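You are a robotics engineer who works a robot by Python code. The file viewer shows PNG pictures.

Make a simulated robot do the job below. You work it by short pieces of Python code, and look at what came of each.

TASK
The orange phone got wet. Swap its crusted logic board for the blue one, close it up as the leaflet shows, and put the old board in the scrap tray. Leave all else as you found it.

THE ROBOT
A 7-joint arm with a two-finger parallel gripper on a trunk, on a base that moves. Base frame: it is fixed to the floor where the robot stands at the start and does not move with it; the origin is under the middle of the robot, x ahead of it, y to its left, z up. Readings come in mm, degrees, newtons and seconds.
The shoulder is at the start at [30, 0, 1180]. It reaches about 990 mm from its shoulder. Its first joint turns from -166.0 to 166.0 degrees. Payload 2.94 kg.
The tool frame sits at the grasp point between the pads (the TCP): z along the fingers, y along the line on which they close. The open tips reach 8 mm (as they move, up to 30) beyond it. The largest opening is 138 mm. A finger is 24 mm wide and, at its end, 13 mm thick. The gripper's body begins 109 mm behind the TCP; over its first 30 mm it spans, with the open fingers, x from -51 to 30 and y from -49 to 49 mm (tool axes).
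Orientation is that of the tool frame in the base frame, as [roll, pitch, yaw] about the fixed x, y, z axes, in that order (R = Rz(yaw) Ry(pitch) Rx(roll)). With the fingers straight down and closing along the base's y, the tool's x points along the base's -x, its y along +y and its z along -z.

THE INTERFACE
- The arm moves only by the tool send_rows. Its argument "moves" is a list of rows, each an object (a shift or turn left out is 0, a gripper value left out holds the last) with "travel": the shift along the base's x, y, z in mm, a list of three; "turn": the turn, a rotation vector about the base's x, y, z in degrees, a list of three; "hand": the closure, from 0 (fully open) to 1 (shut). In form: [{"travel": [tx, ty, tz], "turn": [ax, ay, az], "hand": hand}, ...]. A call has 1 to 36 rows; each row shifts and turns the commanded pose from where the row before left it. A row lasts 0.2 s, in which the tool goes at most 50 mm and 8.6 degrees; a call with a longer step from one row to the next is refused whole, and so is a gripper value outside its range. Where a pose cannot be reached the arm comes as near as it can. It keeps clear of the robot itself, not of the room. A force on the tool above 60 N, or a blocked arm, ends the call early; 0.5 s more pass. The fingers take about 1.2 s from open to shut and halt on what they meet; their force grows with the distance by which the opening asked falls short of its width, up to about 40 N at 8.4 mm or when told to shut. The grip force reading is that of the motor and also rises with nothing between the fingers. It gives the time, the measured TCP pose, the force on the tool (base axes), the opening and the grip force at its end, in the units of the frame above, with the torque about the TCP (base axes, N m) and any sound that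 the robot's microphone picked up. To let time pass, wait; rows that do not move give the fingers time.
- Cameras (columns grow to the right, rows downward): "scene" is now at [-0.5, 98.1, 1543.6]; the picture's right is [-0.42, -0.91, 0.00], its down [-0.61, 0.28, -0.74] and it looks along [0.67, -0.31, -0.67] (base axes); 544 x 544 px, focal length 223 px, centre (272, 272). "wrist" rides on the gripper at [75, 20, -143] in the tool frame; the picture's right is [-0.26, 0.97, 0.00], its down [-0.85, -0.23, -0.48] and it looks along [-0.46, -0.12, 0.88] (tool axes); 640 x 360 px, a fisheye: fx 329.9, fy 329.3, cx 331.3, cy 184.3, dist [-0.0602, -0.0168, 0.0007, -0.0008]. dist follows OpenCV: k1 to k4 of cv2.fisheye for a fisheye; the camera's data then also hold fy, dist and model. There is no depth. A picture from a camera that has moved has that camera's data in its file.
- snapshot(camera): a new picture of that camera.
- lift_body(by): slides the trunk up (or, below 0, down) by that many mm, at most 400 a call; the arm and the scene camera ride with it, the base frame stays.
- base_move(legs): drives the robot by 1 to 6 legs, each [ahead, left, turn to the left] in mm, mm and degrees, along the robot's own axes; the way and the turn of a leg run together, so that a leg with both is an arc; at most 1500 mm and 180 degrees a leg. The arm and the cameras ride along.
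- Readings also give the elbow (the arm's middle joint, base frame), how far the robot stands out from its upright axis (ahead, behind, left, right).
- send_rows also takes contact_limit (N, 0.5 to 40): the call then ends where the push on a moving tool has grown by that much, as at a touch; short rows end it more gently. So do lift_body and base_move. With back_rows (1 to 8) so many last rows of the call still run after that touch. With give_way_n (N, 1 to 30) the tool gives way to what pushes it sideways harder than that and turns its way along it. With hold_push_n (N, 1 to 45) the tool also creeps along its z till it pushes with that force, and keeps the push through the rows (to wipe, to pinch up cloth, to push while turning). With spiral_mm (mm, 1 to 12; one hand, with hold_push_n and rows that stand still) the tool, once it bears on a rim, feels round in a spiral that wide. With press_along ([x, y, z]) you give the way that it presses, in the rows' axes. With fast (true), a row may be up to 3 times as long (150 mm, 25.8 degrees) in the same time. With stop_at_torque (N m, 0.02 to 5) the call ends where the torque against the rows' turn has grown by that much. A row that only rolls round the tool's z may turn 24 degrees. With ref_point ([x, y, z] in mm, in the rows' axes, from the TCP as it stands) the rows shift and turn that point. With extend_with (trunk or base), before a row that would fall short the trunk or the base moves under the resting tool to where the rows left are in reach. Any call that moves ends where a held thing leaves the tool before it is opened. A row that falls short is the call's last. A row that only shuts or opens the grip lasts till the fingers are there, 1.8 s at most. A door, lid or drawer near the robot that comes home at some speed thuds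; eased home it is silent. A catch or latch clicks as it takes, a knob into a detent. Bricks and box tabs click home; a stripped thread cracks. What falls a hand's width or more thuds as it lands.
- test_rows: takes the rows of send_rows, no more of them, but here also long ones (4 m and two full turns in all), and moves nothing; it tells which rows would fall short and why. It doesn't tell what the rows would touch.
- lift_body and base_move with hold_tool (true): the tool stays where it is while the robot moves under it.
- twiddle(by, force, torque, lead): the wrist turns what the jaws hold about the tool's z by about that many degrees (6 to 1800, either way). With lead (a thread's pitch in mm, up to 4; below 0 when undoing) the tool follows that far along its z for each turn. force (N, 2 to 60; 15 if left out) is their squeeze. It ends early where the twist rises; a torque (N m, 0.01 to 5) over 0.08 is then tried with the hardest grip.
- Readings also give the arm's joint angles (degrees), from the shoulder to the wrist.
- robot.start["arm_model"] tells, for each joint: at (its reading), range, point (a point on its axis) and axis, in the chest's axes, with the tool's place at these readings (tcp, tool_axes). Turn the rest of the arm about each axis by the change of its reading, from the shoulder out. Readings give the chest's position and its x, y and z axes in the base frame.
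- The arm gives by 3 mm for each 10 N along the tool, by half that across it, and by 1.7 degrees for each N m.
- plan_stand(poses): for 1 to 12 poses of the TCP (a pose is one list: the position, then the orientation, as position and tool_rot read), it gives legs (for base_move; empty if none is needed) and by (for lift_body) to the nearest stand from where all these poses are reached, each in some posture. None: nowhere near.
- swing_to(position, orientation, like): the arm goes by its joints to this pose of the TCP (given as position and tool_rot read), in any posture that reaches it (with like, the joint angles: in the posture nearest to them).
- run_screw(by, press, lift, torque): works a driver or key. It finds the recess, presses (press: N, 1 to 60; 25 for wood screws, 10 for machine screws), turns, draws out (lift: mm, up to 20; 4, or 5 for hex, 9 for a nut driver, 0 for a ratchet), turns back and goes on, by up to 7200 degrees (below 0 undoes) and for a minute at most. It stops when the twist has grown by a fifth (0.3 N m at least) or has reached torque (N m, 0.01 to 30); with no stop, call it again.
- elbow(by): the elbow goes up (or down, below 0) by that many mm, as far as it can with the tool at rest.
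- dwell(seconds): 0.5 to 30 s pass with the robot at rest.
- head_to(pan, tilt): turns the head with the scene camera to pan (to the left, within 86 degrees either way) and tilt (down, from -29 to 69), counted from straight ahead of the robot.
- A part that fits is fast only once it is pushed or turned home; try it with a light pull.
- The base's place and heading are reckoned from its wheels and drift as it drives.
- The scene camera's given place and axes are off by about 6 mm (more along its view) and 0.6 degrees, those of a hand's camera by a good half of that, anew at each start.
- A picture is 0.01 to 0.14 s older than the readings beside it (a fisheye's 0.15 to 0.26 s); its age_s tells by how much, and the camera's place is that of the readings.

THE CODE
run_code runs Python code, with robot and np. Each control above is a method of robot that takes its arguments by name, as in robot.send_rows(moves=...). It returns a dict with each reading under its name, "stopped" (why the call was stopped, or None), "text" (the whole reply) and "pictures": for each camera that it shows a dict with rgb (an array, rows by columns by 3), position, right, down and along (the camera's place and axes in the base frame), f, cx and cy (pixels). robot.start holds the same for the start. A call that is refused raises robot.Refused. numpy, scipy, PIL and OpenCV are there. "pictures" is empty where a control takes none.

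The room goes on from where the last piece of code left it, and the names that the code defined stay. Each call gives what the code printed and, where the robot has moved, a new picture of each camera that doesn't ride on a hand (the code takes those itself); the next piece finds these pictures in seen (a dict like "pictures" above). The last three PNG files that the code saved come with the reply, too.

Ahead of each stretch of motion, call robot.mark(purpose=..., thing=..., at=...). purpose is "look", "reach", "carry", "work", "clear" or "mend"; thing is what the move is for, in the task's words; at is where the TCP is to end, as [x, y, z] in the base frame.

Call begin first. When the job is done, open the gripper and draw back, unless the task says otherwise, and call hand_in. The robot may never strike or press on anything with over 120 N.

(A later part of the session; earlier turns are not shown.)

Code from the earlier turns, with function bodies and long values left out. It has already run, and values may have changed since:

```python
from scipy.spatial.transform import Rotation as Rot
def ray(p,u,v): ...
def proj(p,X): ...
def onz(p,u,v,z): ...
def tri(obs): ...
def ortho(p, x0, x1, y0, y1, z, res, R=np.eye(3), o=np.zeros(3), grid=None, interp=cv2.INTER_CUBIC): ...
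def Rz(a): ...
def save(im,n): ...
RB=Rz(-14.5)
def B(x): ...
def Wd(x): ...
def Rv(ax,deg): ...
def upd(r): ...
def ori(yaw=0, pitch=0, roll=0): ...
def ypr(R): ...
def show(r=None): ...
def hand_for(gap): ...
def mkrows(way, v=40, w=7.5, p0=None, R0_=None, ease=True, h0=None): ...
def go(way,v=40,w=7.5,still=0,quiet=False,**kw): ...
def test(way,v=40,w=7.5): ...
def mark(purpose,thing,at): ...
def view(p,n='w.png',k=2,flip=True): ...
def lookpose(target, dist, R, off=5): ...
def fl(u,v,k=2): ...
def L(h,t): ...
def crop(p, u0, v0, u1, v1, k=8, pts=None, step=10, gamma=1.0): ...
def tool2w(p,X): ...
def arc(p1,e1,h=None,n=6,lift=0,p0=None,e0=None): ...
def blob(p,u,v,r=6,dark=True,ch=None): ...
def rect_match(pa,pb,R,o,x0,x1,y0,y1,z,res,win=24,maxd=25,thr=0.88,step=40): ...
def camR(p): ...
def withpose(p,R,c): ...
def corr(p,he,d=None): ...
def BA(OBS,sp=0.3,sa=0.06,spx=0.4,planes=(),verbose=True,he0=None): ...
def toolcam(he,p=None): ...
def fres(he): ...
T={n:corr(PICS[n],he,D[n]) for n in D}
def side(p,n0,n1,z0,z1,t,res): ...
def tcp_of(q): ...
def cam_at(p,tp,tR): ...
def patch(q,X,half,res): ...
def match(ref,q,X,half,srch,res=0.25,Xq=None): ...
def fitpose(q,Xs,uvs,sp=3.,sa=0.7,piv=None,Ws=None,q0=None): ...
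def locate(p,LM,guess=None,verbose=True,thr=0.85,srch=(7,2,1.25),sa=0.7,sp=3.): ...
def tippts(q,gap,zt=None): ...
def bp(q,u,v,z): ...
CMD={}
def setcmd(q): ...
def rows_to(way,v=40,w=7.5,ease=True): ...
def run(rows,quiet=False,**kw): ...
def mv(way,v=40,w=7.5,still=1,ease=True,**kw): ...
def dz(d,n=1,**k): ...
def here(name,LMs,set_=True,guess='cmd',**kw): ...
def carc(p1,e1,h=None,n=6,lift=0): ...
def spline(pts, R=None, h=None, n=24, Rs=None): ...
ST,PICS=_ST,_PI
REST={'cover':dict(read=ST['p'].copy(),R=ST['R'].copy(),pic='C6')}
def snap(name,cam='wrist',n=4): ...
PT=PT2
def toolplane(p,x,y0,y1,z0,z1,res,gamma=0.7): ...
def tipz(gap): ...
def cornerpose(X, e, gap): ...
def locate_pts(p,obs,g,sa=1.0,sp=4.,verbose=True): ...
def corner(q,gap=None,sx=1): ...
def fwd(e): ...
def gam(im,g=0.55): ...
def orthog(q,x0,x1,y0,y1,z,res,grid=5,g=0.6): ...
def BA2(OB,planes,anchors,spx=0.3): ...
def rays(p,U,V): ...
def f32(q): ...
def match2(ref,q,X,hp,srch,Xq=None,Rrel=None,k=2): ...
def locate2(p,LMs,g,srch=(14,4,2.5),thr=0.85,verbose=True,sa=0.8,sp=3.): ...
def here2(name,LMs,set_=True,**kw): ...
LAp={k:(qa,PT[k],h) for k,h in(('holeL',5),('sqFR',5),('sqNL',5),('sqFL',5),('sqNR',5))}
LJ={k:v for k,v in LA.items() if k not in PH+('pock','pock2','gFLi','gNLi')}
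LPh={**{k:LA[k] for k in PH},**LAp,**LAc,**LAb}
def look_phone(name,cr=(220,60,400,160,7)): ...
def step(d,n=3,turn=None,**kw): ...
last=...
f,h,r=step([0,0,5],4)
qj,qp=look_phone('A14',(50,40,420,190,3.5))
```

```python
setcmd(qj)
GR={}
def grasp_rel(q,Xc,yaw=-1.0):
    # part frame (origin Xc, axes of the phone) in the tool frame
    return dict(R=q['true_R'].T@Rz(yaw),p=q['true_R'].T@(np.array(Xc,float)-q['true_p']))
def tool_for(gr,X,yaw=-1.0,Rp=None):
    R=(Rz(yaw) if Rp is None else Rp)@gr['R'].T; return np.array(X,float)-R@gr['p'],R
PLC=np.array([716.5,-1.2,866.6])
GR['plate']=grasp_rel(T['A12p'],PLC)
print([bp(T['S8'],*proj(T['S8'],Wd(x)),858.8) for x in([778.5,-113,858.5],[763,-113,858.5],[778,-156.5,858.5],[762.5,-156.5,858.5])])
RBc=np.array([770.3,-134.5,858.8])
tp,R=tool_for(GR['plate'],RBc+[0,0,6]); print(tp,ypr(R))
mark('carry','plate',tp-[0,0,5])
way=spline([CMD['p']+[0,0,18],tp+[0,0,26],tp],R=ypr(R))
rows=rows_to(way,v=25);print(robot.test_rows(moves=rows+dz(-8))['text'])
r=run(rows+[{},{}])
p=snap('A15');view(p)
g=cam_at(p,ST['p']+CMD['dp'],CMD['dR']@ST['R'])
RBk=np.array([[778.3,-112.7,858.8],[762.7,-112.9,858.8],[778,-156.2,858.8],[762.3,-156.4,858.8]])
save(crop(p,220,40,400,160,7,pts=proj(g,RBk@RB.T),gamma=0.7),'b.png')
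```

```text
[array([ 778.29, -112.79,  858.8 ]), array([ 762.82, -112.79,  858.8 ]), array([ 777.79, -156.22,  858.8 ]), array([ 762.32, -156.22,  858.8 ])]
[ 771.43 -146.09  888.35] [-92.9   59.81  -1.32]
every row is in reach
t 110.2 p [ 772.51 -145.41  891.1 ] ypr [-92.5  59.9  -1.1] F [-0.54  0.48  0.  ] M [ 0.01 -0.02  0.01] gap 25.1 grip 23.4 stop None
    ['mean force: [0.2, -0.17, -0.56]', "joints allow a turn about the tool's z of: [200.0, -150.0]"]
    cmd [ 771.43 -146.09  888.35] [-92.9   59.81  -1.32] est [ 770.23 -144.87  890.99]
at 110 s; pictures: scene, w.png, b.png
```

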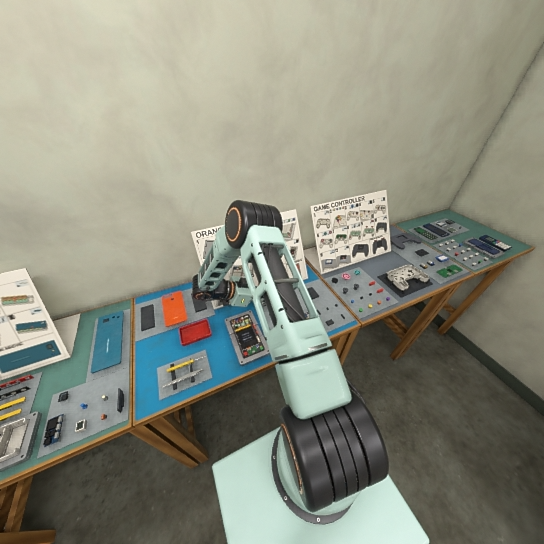

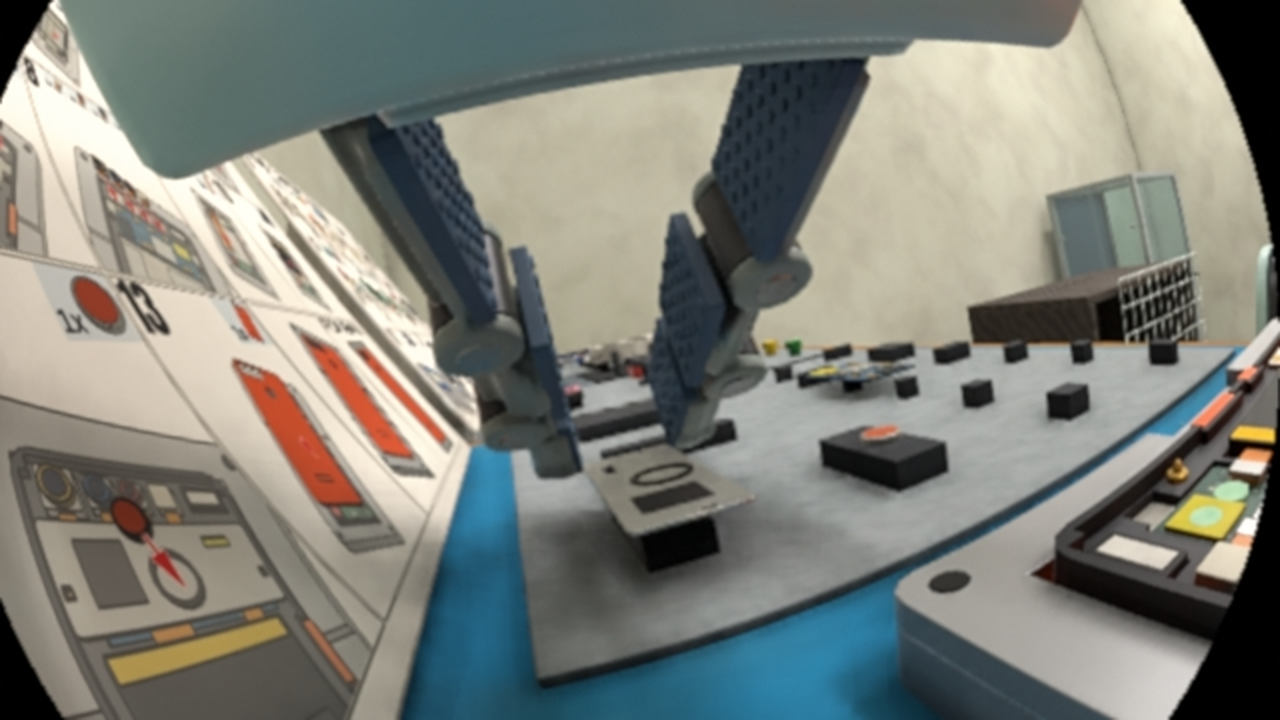

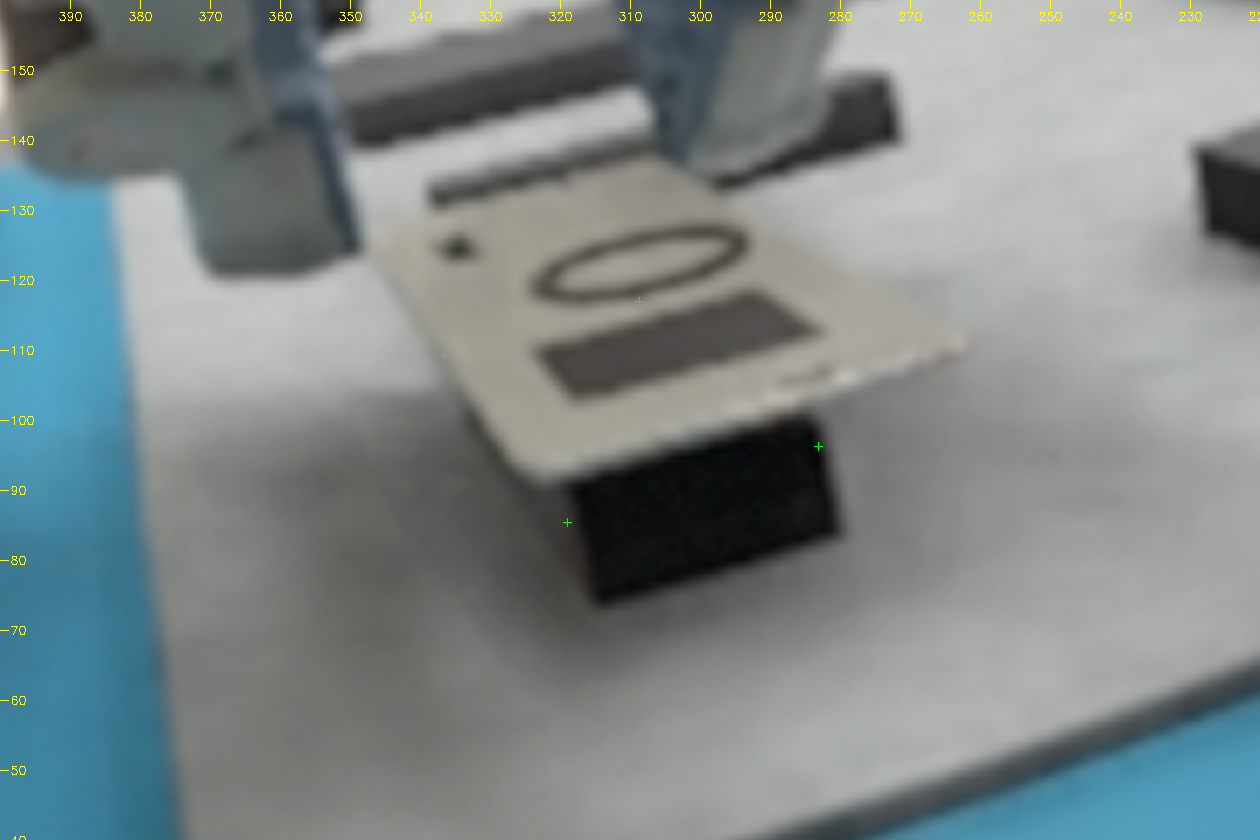

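```python
p=PICS['A15']
PT.update(rA1=np.array([718.6,-109.5,858.8]),rA2=np.array([702.8,-109.5,858.8]),rA3=np.array([718.3,-149.2,858.8]),rB1b=np.array([778.3,-112.8,850.8]),rB2b=np.array([762.8,-112.8,850.8]))
obs=dict(sFR=blob(p,*fl(950,581),12),matFL=fl(540,681),rB1b=(314.8,73.3),rB2b=(279.7,83.7),rA1=fl(897,461),rA2=fl(946,441),rA3=fl(821,438),matNL=fl(1237,348),ear=fl(1139,552))
q=locate_pts(p,obs,g);T['A15']=q
def part_at(q,gr): return q['true_p']+q['true_R']@gr['p'], Rot.from_matrix(q['true_R']@gr['R']).as_euler('ZYX',degrees=True)
print(part_at(q,GR['plate']))
```

```text
true [ 771.51 -144.18  889.43] [-92.93  59.7   -0.83] minus read [-1.    1.23 -1.67] res {'sFR': [0.6, 0.2], 'matFL': [0.3, 2.7], 'rB1b': [-1.4, -0.6], 'rB2b': [-1.2, -0.4], 'rA1': [0.1, 0.2], 'rA2': [-0.4, 0.2], 'rA3': [1.2, -0.1], 'matNL': [0.8, 0.0], 'ear': [-0.6, -0.4]}
(array([ 770.4 , -132.56,  865.9 ]), array([-0.6 , -0.25,  0.11]))
at 110 s; pictures: none, as the robot has not moved
```

```python
setcmd(q)
r=run([{'travel':list(Wd([0,-0.7,-2]))}]*2+dz(-3.6,6),contact_limit=2)
r=run([{},{}],quiet=True)
p=snap('A16');a=crop(p,240,60,380,160,6,gamma=0.7)
REST['plate']=dict(read=ST['p'].copy(),R=ST['R'].copy(),cmd=CMD['p'].copy(),cmdR=CMD['R'].copy(),pic='A16')
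save(a,'b.png')
```

```text
t 111.9 p [ 772.97 -147.56  885.8 ] ypr [-92.5  59.9  -1.2] F [ 0.34 -0.12  0.6 ] M [-0.   -0.03 -0.03] gap 25.1 grip 24.1 stop stopped in row 6: the force on the tool changed by as much as was asked; the commanded pose now lies on the row's line, as far along as the tool got
    ["joints allow a turn about the tool's z of: [200.0, -150.0]", "stopped in row 6: the force on the tool changed by as much as was asked; the commanded pose now lies on the row's line, as far along as the tool got"]
    cmd [ 771.96 -146.34  884.13] [-92.93  59.7   -0.93] est [ 771.96 -146.34  884.13]
at 112 s; pictures: scene, b.png
```

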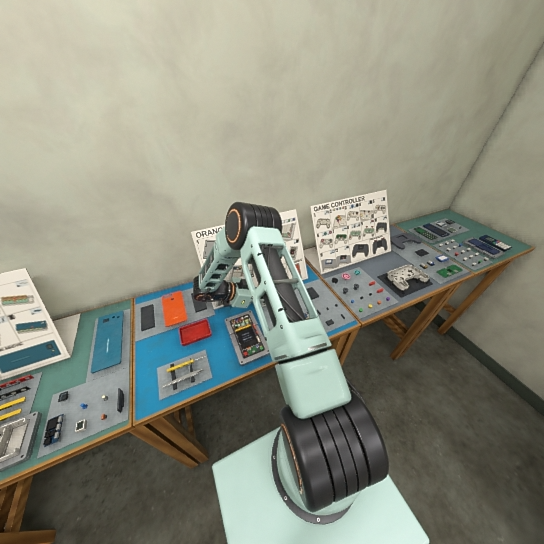

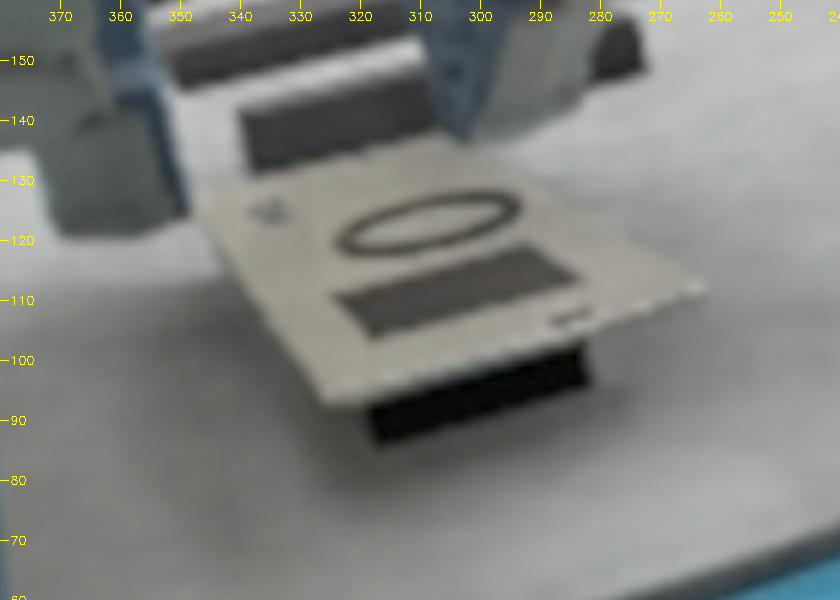

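```python
mark('clear','plate',CMD['p']+[0,0,10])
r=run([{'hand':hand_for(32)},{}]+dz(10,2)+[{},{}],quiet=True)
p=snap('A17');save(crop(p,240,40,380,160,6,gamma=0.7),'b.png')
mark('reach','battery',[685,-28,890])
way=spline([CMD['p']+[0,0,16],[685,-28,915],[685,-28,890]],R=[-91,30,0],h=0.0)
r=mv(way,v=25,w=5,still=2)
p=snap('B1',n=8);view(p)
g=cam_at(p,ST['p']+CMD['dp'],CMD['dR']@ST['R'])
LJtop={k:(T['P1'],PT[k],h) for k,h in(('sFL',7),('sFR',7),('sNR',7),('gFL',5),('gNL',5),('gNR',5),('gFR',5),('matFL',6),('matNL',6),('scr',6),('scr2',6))}
LJtop.update({k+'2':(T['P2'],PT[k],h) for k,h in(('sFL',7),('sNL',7),('gFL',5),('gNL',5))})
q=locate2(p,LJtop,g,thr=0.8);T['B1']=q
save(orthog(q,585,760,-45,42,865.5,0.14,grid=10,g=0.75),'a.png')
```

```text
t 116.1 p [684.53 -30.48 890.1 ] ypr [-90.9  30.   -0.1] F [-0.12 -0.34  0.5 ] M [-0.    0.01  0.  ] gap 137.3 grip 0.0 stop None
    ['mean force: [-0.03, -0.08, -0.22]', "joints allow a turn about the tool's z of: [230.0, -150.0]"]
    cmd [685. -28. 890.] [-91.  30.  -0.] est [683.53 -29.25 888.43]
true [684.67 -28.96 890.39] [-91.18  30.74  -0.44] corner [684.73 -22.97 876.99] | -read [0.13 1.52 0.29] | n 5 med 0.27 bad [] sd [0.23 0.22 0.27]
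at 116 s; pictures: scene, b.png, w.png, a.png
```

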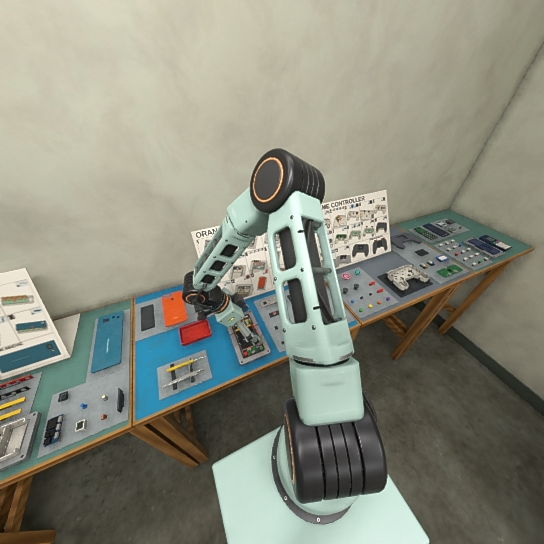

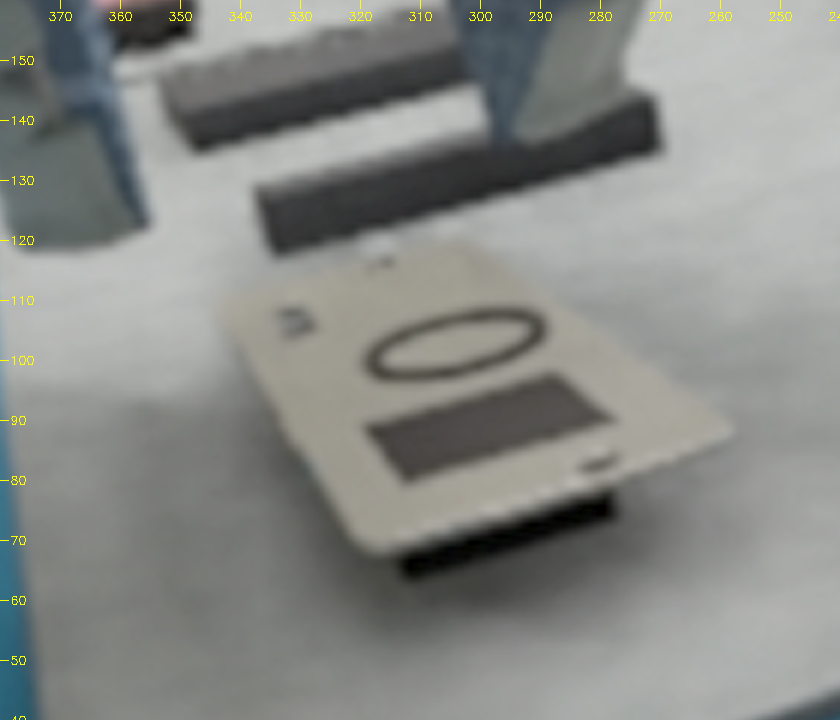

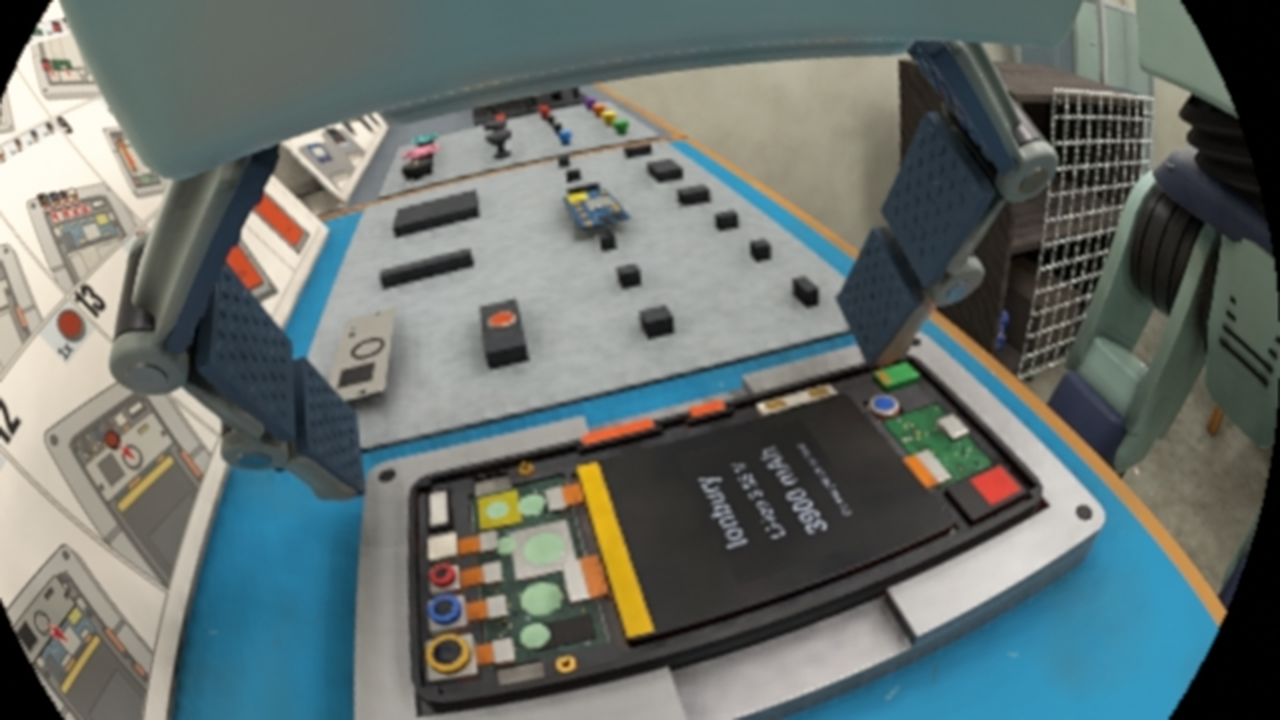

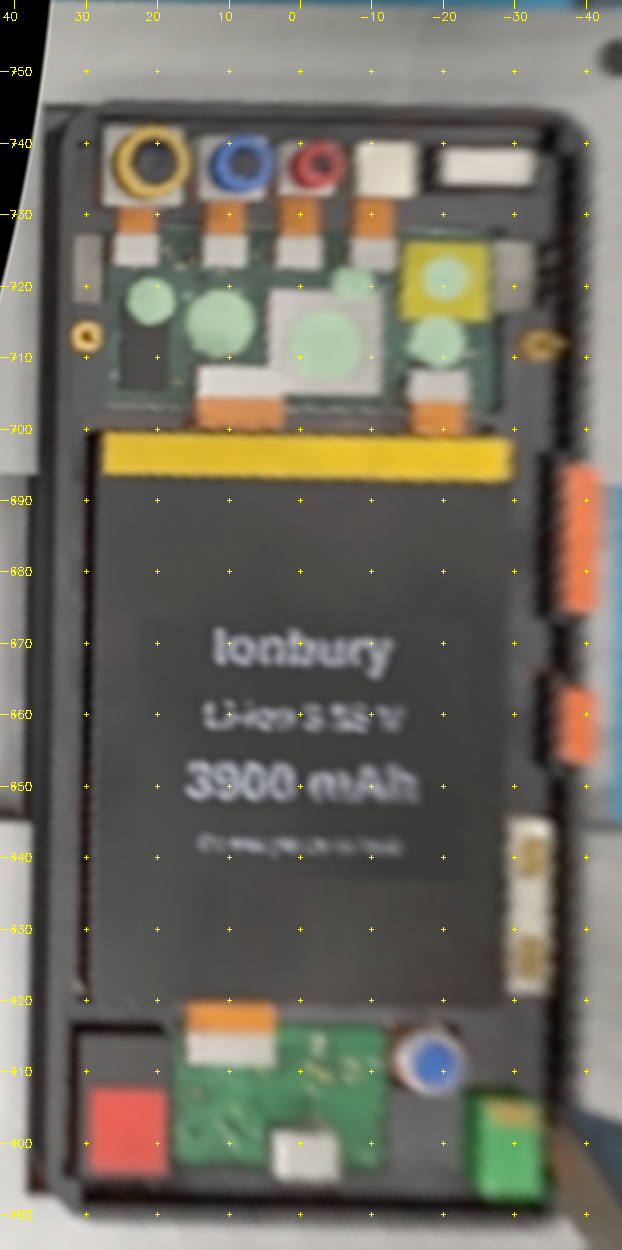

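```python
p=PICS['B1']
obs=dict(sFR=blob(p,*fl(387,475),6),sNL=blob(p,*fl(1084,512),7),gNL=fl(917,638),gFR=fl(586,416),gNR=fl(742,377),gFLi=fl(671,667))
save(np.vstack([crop(p,325,0,455,135,7,gamma=0.7)]),'a.png')
save(crop(p,80,30,280,195,6,gamma=0.7),'b.png')
save(np.hstack([crop(PICS['A15'],0,30,125,150,6,gamma=0.7),crop(PICS['A17'],0,20,125,140,6,gamma=0.7)]),'c.png')
print(q['obs'])
```

```text
{'sFR': (np.float64(446.11743727292264), np.float64(121.58431135839673)), 'gFR': (np.float64(348.4751954717763), np.float64(151.6351208321289)), 'scr': (np.float64(132.5807497391524), np.float64(32.31372901995557)), 'sNL2': (np.float64(97.24748740043847), np.float64(103.07494076056541)), 'gNL2': (np.float64(181.15202891814704), np.float64(41.37793181545059))}
at 116 s; pictures: a.png, b.png, c.png
```

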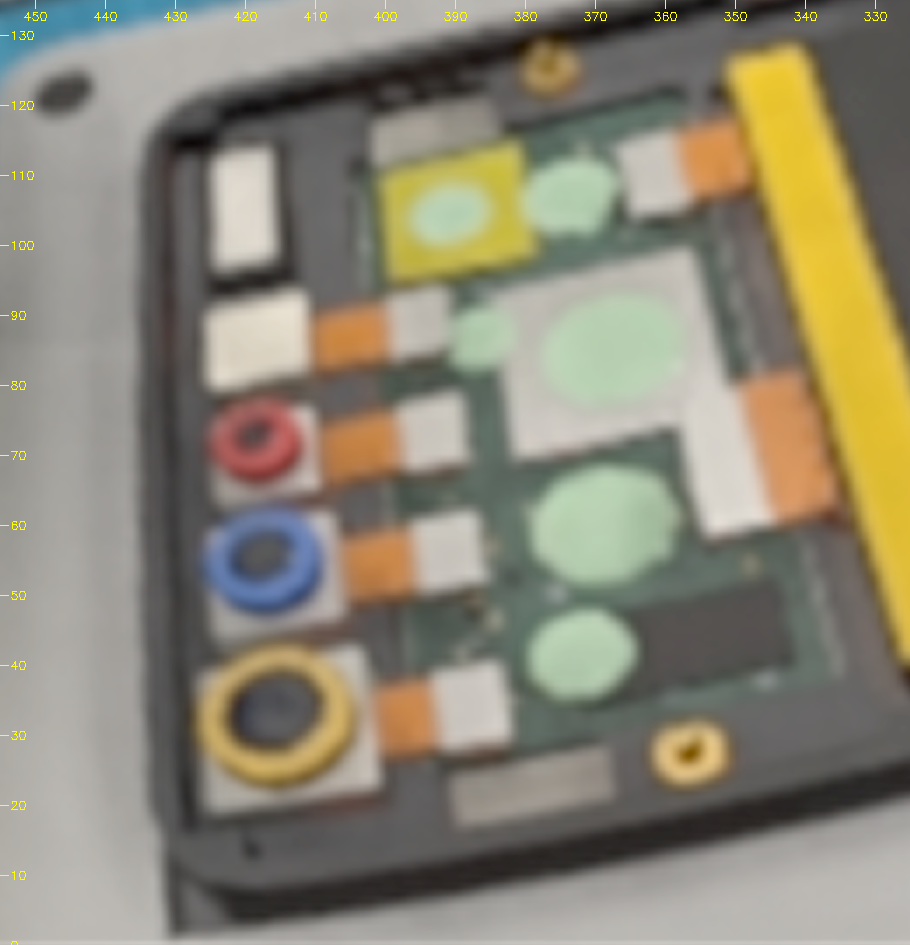

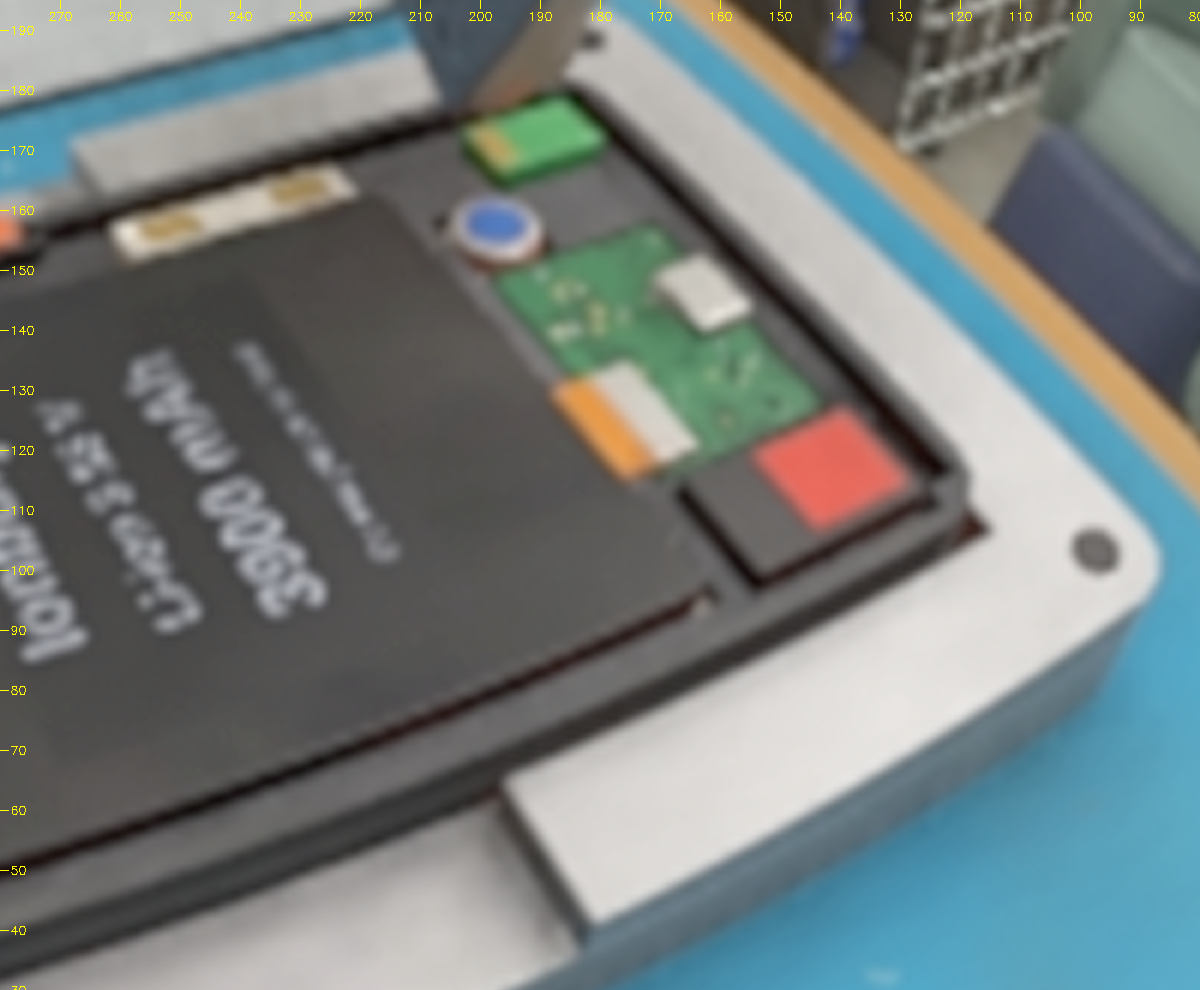

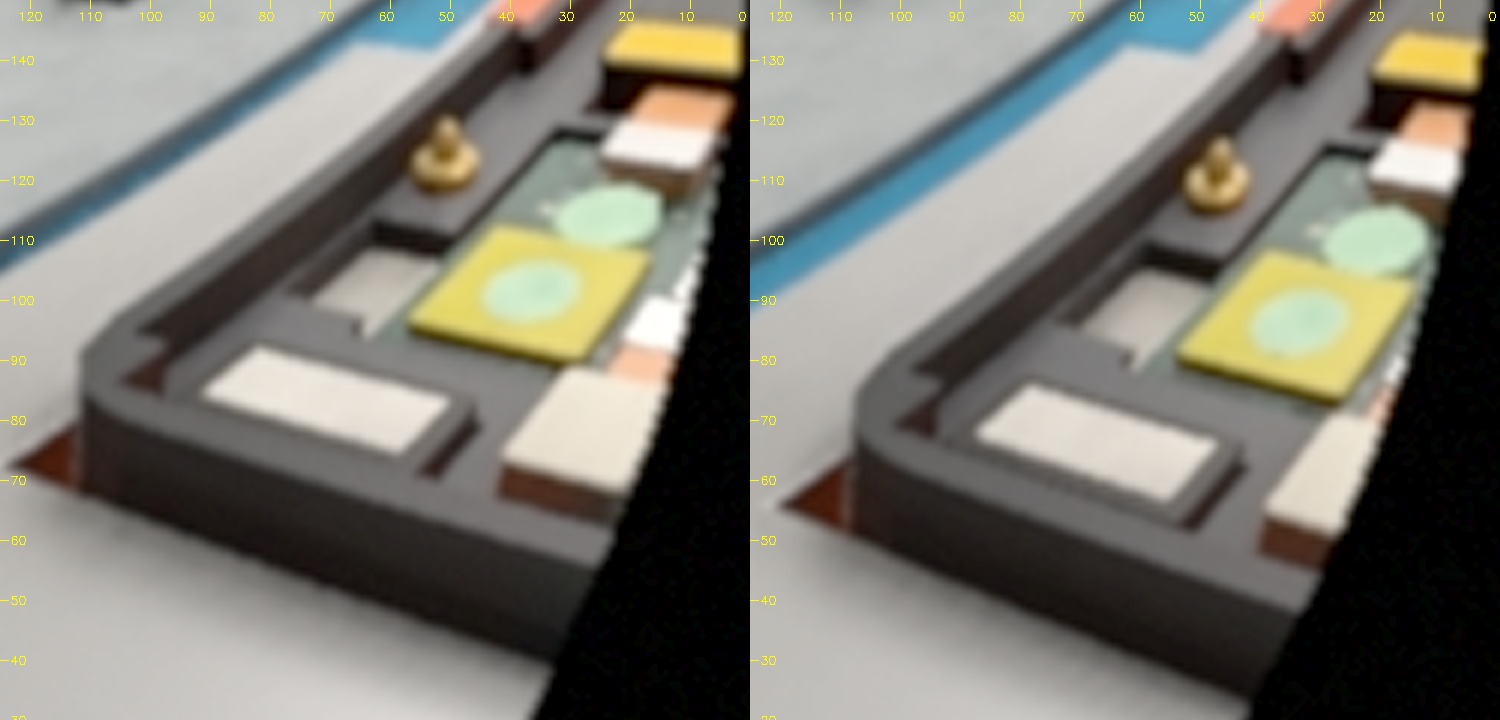

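```python
obsP=dict(ylens=(415.3,33.6),blens=(417.2,55.8),rlens=(418.3,73),wcam=(418.3,86.7),ear=(420,105),ybFR=(351.3,126),ybNR=(340.5,128.7),ybFL=fl(627,640),ybNL=fl(654,633),btn1=fl(618,432),btn2=fl(707,409))
qB=locate_pts(p,obsP,T['B1'],sa=0.15,sp=1.0);T['B1p']=qB
pairs=dict(redT=((100,139.6),(139.3,127.2)),redR=((86.5,132),(128.3,115.3)),redB=((100.5,123.4),(142.8,106.8)),redL=((114.5,131.3),(154.5,118.2)),fcT=((138,138),(175.2,135)),fcR=((124.6,129.3),(163.6,120.6)),foL=((150.8,132.6),(187.8,130)),foB=((135.5,123.7),(175,114.8)),sbT=((137,153.5),(171,157.8)),usb=((127,148.6),(162.8,146.6)),vib=((164.6,151.2),(197.2,157.4)),batNL=((120,112.3),(161.5,97.5)),batNR=((184.5,152),(216,161.5)),sb1=((145.3,141.3),(180.2,142)))
for k,(a,b) in pairs.items():
    X,e=tri([(T['O2'],*a),(qB,*b)]);print(k,B(X),e); PT[k]=B(X)
q15=T['A15']
print('A15 check ear',B(tri([(q15,70.5,83.2),(qB,420,105)])[0]))
for k,(a,b) in dict(yelFR=((56.7,86.3),(400.8,110)),yelNR=((42,102.5),(380.3,114.8)),yelFL=((28.5,80.5),(399,94.3)),yelNL=((16,97.5),(378,98.6)),bcFR=((25,123.8),(367,114.6)),pinR=((50.3,130),(377,127)),pcbNR=((31.7,127.3),(357.5,120.7)),pcbdot=((33.7,115.3),(372,114)),notchNR=((62.7,109),(385,121)),wcFR=((41.5,71.7),(426,90.3)),wcNR=((30,89),(411.7,93.7))).items():
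    X,e=tri([(q15,*a),(qB,*b)]);print(k,B(X),e)
```

```text
true [685.06 -27.99 890.97] [-91.18  30.63  -0.28] minus read [0.52 2.48 0.87] res {'ylens': [0.4, 0.1], 'blens': [0.1, -0.1], 'rlens': [0.1, -0.2], 'wcam': [0.1, -0.2], 'ear': [-0.1, 0.4], 'ybFR': [0.1, 0.3], 'ybNR': [0.0, 0.2], 'ybFL': [-0.2, -0.1], 'ybNL': [-0.6, 0.5], 'btn1': [-0.3, -0.7], 'btn2': [0.3, -1.0]}
redT [596.76  19.93 866.49] [0.4, 0.4]
redR [596.04  29.61 865.6 ] [0.5, 0.5]
redB [607.43  30.02 865.63] [0.7, 0.7]
redL [609.27  21.29 866.99] [0.4, 0.4]
fcT [609.53   3.02 864.16] [0.0, 0.0]
fcR [610.6   15.42 864.36] [0.5, 0.5]
foL [618.15   2.91 864.06] [0.0, 0.0]
foB [618.77  16.15 864.64] [0.3, 0.2]
sbT [594.31 -13.54 863.01] [0.3, 0.3]
usb [597.93  -0.73 865.12] [0.2, 0.2]
vib [611.06 -18.64 865.  ] [0.4, 0.4]
batNL [619.55  29.21 864.61] [1.3, 1.1]
batNR [619.52 -26.52 865.45] [0.3, 0.3]
sb1 [608.28  -4.21 863.19] [0.6, 0.6]
A15 check ear [737.18 -25.47 865.73]
yelFR [726.96 -27.35 862.51] [4.1, 2.3]
yelNR [715.59 -27.79 862.07] [3.7, 2.3]
yelFL [727.09 -15.51 862.76] [3.1, 1.8]
yelNL [716.1  -15.43 862.28] [3.1, 2.0]
bcFR [708.52 -23.27 865.35] [0.2, 0.1]
pinR [712.15 -33.16 867.33] [0.9, 0.6]
pcbNR [702.87 -28.78 863.44] [0.9, 0.6]
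pcbdot [711.22 -25.84 863.46] [0.1, 0.1]
notchNR [717.48 -35.31 862.56] [0.6, 0.4]
wcFR [740.36 -13.54 867.21] [0.5, 0.2]
wcNR [732.72 -13.78 867.35] [0.1, 0.0]
at 116 s; pictures: none, as the robot has not moved
```

```python
print([bp(qB,*uv,867.15) for uv in((161.5,97.5),(216,161.5),(187.8,130),(175,114.8),(351.3,126),fl(627,640))])
setcmd(T['B1'])
E4=[-91,60,0]
tp=cornerpose([660,-2.3,871.5],E4,86)
mark('reach','battery',tp-[0,0,6.5])
r=mv(carc(tp+[0,0,4],E4,h=hand_for(86),n=8,lift=8)+[(tp,ori(*E4),None,2.5)],still=2)
p=snap('B2');view(p)
g=cam_at(p,ST['p']+CMD['dp'],CMD['dR']@ST['R'])
qj=locate2(p,LJ,g,thr=0.75);qp=locate2(p,{k:v for k,v in LPh.items() if k not in LAp},qj,thr=0.7);T['B2']=qj
save(crop(p,200,60,460,200,5,gamma=0.6),'b.png')
```

```text
[array([620.92,  31.13, 867.15]), array([620.6 , -24.53, 867.15]), array([620.44,   5.55, 867.15]), array([620.52,  18.09, 867.15]), array([699.08, -26.99, 867.15]), array([700.1 ,  29.43, 867.15])]
t 118.0 p [660.46  13.08 894.5 ] ypr [-90.3  59.3  -0.1] F [ 1.53 -0.33 -1.4 ] M [ 0.02 -0.    0.01] gap 86.2 grip 0.0 stop None
    ['mean force: [0.07, 0.11, -0.25]', "joints allow a turn about the tool's z of: [210.0, -170.0]"]
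    cmd [660.28  13.73 894.61] [-91.  60.  -0.] est [660.59  14.6  894.79]
true [660.78  13.18 895.38] [-90.59  59.54  -0.13] corner [660.56  -2.64 872.16] | -read [0.32 0.09 0.88] | n 7 med 0.27 bad [] sd [0.12 0.27 0.11]
true [661.23  13.16 895.28] [-90.59  59.83   0.17] corner [661.15  -2.77 872.14] | -read [0.77 0.08 0.78] | n 6 med 0.12 bad [] sd [0.18 0.74 0.21]
at 118 s; pictures: scene, w.png, b.png
```

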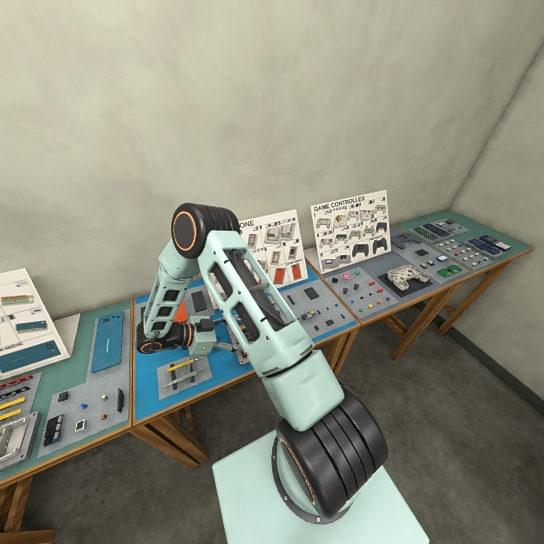

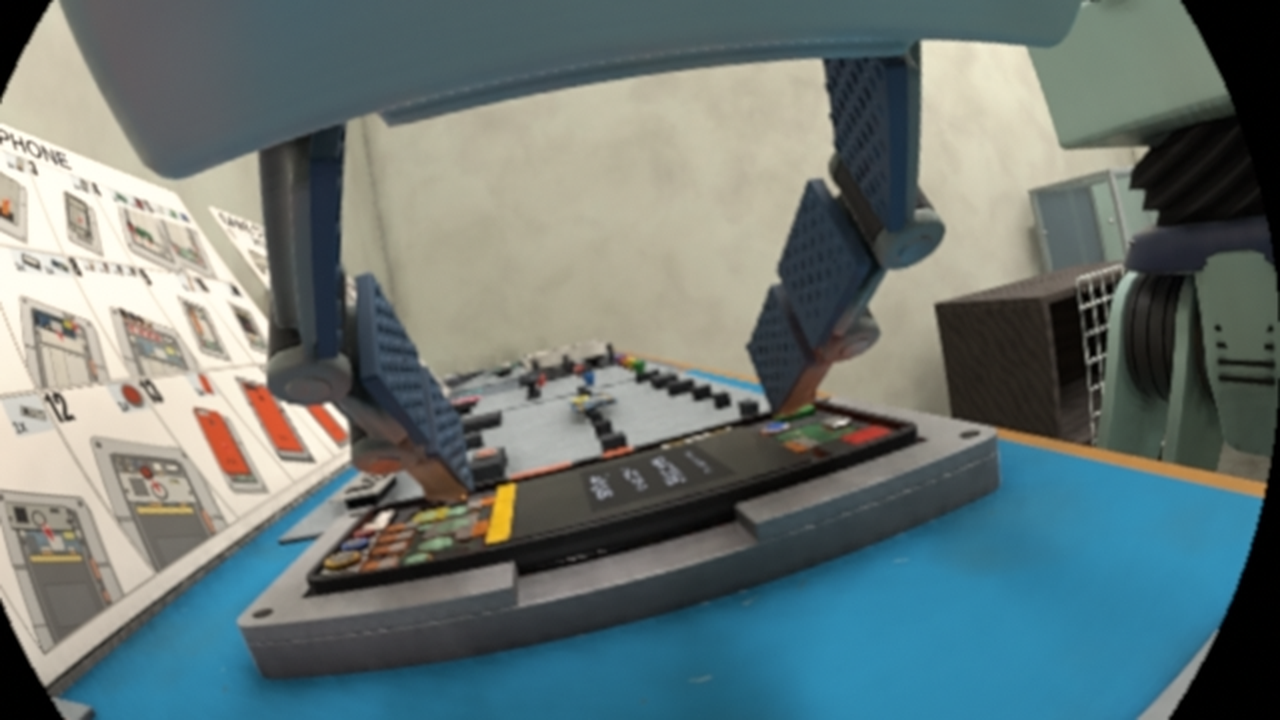

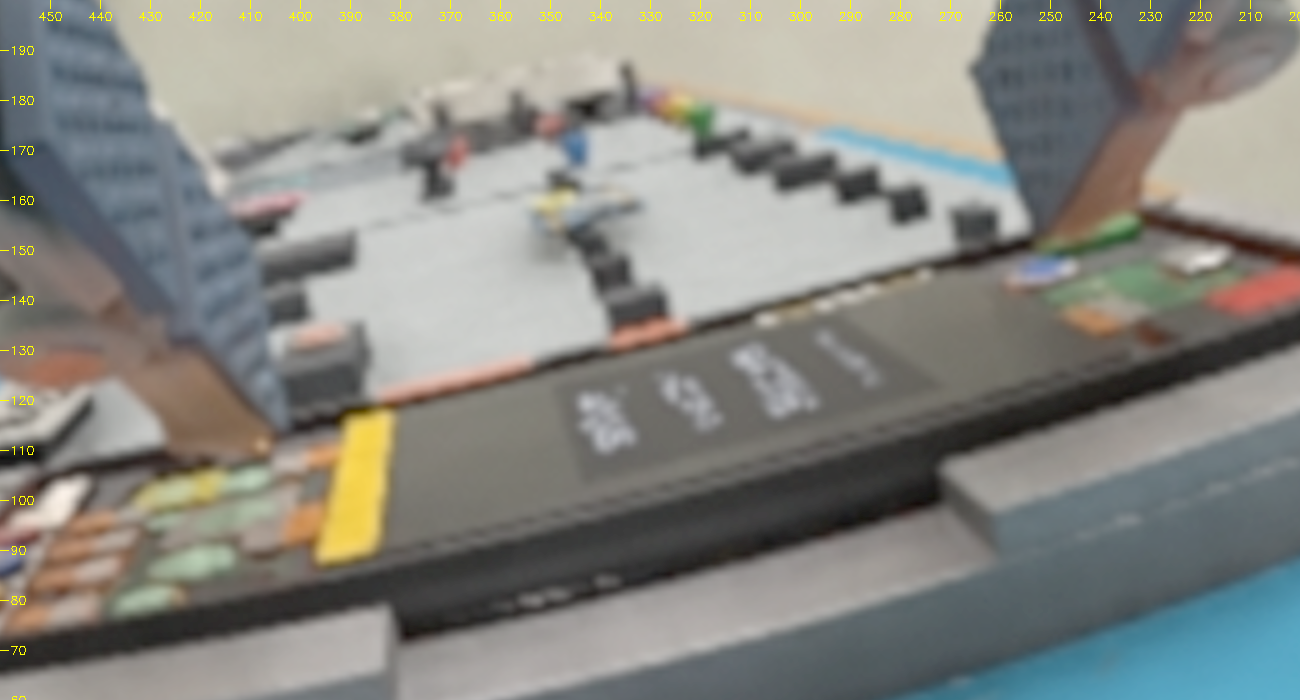

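```python
def reref(LMs,q,thr=0.7,srch=3,drop=()):
    out={}
    for k,(ref,X,h) in LMs.items():
        if k in drop: continue
        m=match2(ref,q,X,h,srch)
        if m is not None and m[1]>thr: out[k]=(q,bp(q,*m[0],X[2]) if False else X+ (B(q['position']+ray(q,*m[0])*np.linalg.norm(Wd(X)-q['position']))-X),h)
    return out
def lm_at(q,d):
    return {k:(q,bp(q,*uv,z),h) for k,(uv,z,h) in d.items()}
qb=T['B2']
LJb={k:(qb,PT[k],h) for k,h in(('sFL',7),('sNL',7),('gFL',6),('gNL',6),('gFLi',6),('matFL',6))}
LJb.update(lm_at(qb,dict(gNLi=((271.5,106.5),863.7,6),jcF=(fl(265,676),849.3,8),jcN=(fl(998,484),849.3,8),s1=(fl(700,679),849.3,8),s2=(fl(900,561),849.3,6),r3=((265,146),858.8,7),r4=((278.5,150),858.8,6))))
LPb=lm_at(qp,dict(yl=(fl(343,559),868.6,10),ear=(fl(380,520),866,8),red=(fl(865,434),866,9),usb=(fl(838,422),865.5,6),vib=(fl(776,427),865.5,7),b2=(fl(619,451),866.8,7),cr=(fl(437,545),864,10),fr=(fl(315,577),867.3,7),fn=(fl(915,428),867.3,7)))
LBb=lm_at(qp,dict(y1=((390,89),867.15,8),y2=((386.5,117),867.15,7),t1=((339,115),867.15,9),t2=((305,123),867.15,9)))
setcmd(qb)
tp=cornerpose([660,-2.5,867.3],E4,86)
r=run(rows_to([(tp,ori(*E4))],v=2)+dz(-4.2,6),contact_limit=3)
r=run([{},{}],quiet=True)
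def look2(name,LJ_,LP_,cr,**kw):
    p=snap(name);g=cam_at(p,ST['p']+CMD['dp'],CMD['dR']@ST['R'])
    qj=locate2(p,LJ_,g,**kw);qp=locate2(p,LP_,qj,**kw) if LP_ else None;T[name]=qj;T[name+'p']=qp
    save(crop(p,*cr,gamma=0.6),'b.png');return qj,qp
qj,qp=look2('B3',LJb,{**LPb,**LBb},(200,60,460,200,5),thr=0.8)
```

```text
t 120.4 p [658.42  14.21 888.1 ] ypr [-90.4  59.6  -0.3] F [-0.2   0.36  1.  ] M [-0.03 -0.06  0.01] gap 86.2 grip 0.3 stop stopped in row 9: the force on the tool changed by as much as was asked; the commanded pose now lies on the row's line, as far along as the tool got
    ["joints allow a turn about the tool's z of: [210.0, -170.0]", "stopped in row 9: the force on the tool changed by as much as was asked; the commanded pose now lies on the row's line, as far along as the tool got"]
    cmd [658.73  14.3  888.98] [-90.69  59.84  -0.33] est [658.73  14.3  888.98]
true [659.84  14.66 887.95] [-90.83  59.8   -0.35] corner [659.46  -1.26 864.81] | -read [-0.29  0.73 -0.25] | n 12 med 0.13 bad ['r3'] sd [0.08 0.14 0.09]
true [660.36  14.65 888.02] [-90.74  60.    -0.12] corner [660.1   -1.35 864.93] | -read [ 0.22  0.72 -0.18] | n 12 med 0.22 bad [] sd [0.13 0.23 0.07]
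at 121 s; pictures: scene, b.png
```

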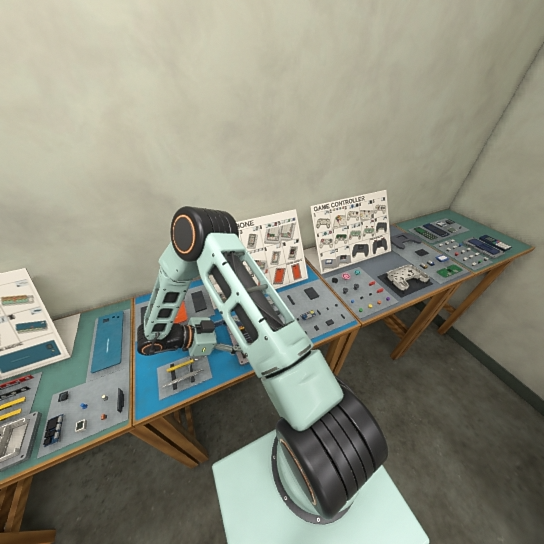

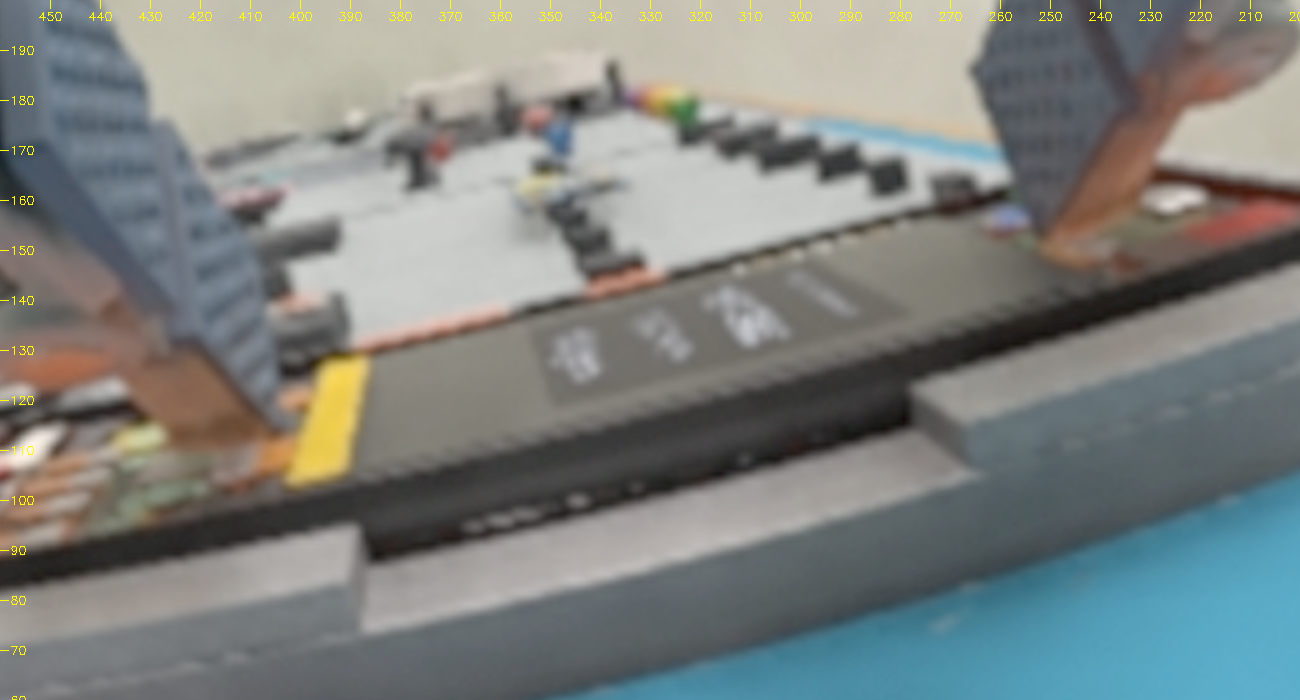

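```python
setcmd(qj)
r=run([{'travel':[0,0,-0.5],'hand':hand_for(72.5)},{},{},{}])
qj,qp=look2('B4',LJb,{**LPb,**LBb},(200,60,460,200,5),thr=0.8)
```

```text
t 122.4 p [659.95  13.47 889.1 ] ypr [-90.7  59.6   0.2] F [3.95 0.71 2.9 ] M [-0.02  0.04  0.05] gap 80.0 grip 30.4 stop None
    ['mean force: [3.54, -0.24, 2.72]', "joints allow a turn about the tool's z of: [210.0, -170.0]"]
    cmd [659.84  14.66 887.45] [-90.83  59.8   -0.35] est [659.65  14.19 888.85]
true [660.32  14.17 888.36] [-91.13  59.89   0.14] corner [660.05  -2.76 864.68] | -read [ 0.37  0.7  -0.74] | n 12 med 0.18 bad ['r3'] sd [0.08 0.14 0.09]
true [660.98  14.17 888.54] [-91.06  60.16   0.25] corner [660.78  -2.87 864.93] | -read [ 1.03  0.7  -0.56] | n 12 med 0.21 bad [] sd [0.12 0.24 0.07]
at 122 s; pictures: scene, b.png
```

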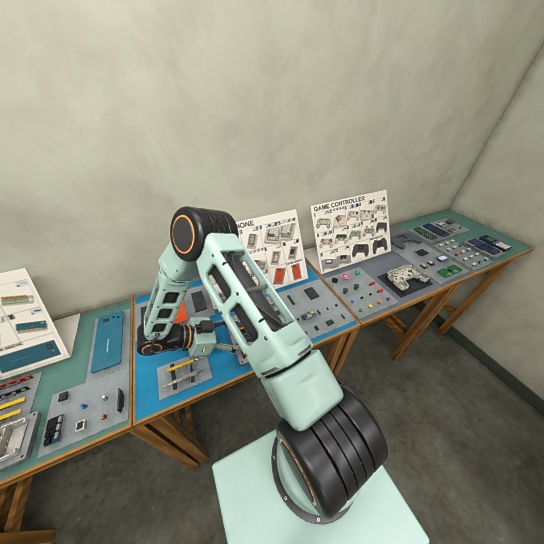

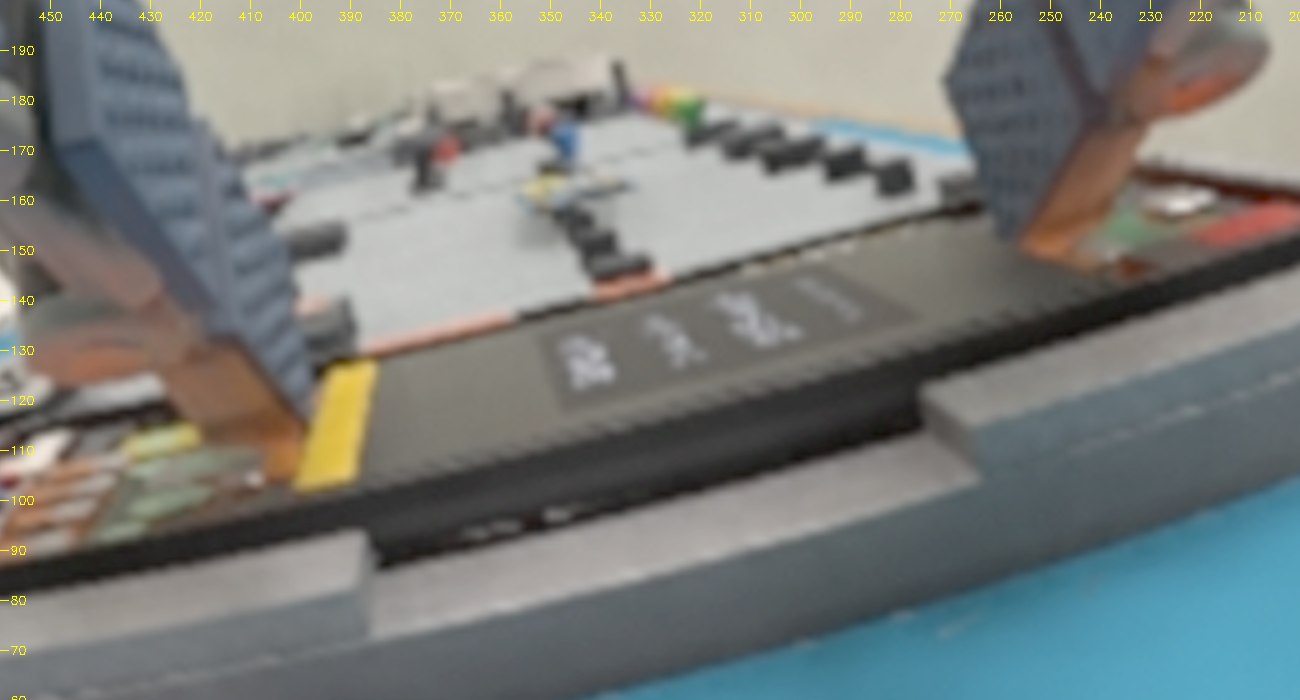

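```python
GR['battery']=grasp_rel(qp,[660.05,1.1,867.15])
mark('work','battery',CMD['p']+[0,0,10])
C0=dict(p=CMD['p'].copy(),R=CMD['R'].copy())
f,h,r=step([-3.6,0,1.0],4,turn=[0,1.0,0])
last=9
for i in range(5):
    if h or r['stopped']: break
    f,h,r=step([0,0,1.4],2,turn=[0,0.25,0])
    if f[2]<-1 and f[2]>last-0.5: break
    last=f[2]
qj,qp=look2('B5',LJb,{**LPb},(130,40,520,200,3.3),thr=0.8)
```

```text
cmd [656.24  14.66 888.45] F [7.64 0.6  2.53] M [ 0.03 -0.49 -0.02] gap 80.0 grip 30.8 [] 
cmd [656.24  14.66 889.85] F [ 7.78  0.82 -3.24] M [ 0.02 -0.49 -0.08] gap 80.0 grip 31.7 [] 
cmd [656.24  14.66 891.25] F [ 7.88  0.3  -3.26] M [ 0.04 -0.48 -0.07] gap 80.0 grip 31.2 [] 
true [660.38  14.17 888.55] [-90.73  59.92  -0.29] corner [660.03  -2.76 864.87] | -read [ 0.34  0.68 -0.65] | n 12 med 0.21 bad ['r3'] sd [0.08 0.14 0.09]
true [660.86  14.14 888.55] [-90.79  60.06   0.09] corner [660.67  -2.86 864.91] | -read [ 0.82  0.64 -0.65] | n 8 med 0.23 bad [] sd [0.24 0.24 0.09]
at 126 s; pictures: scene, b.png
```

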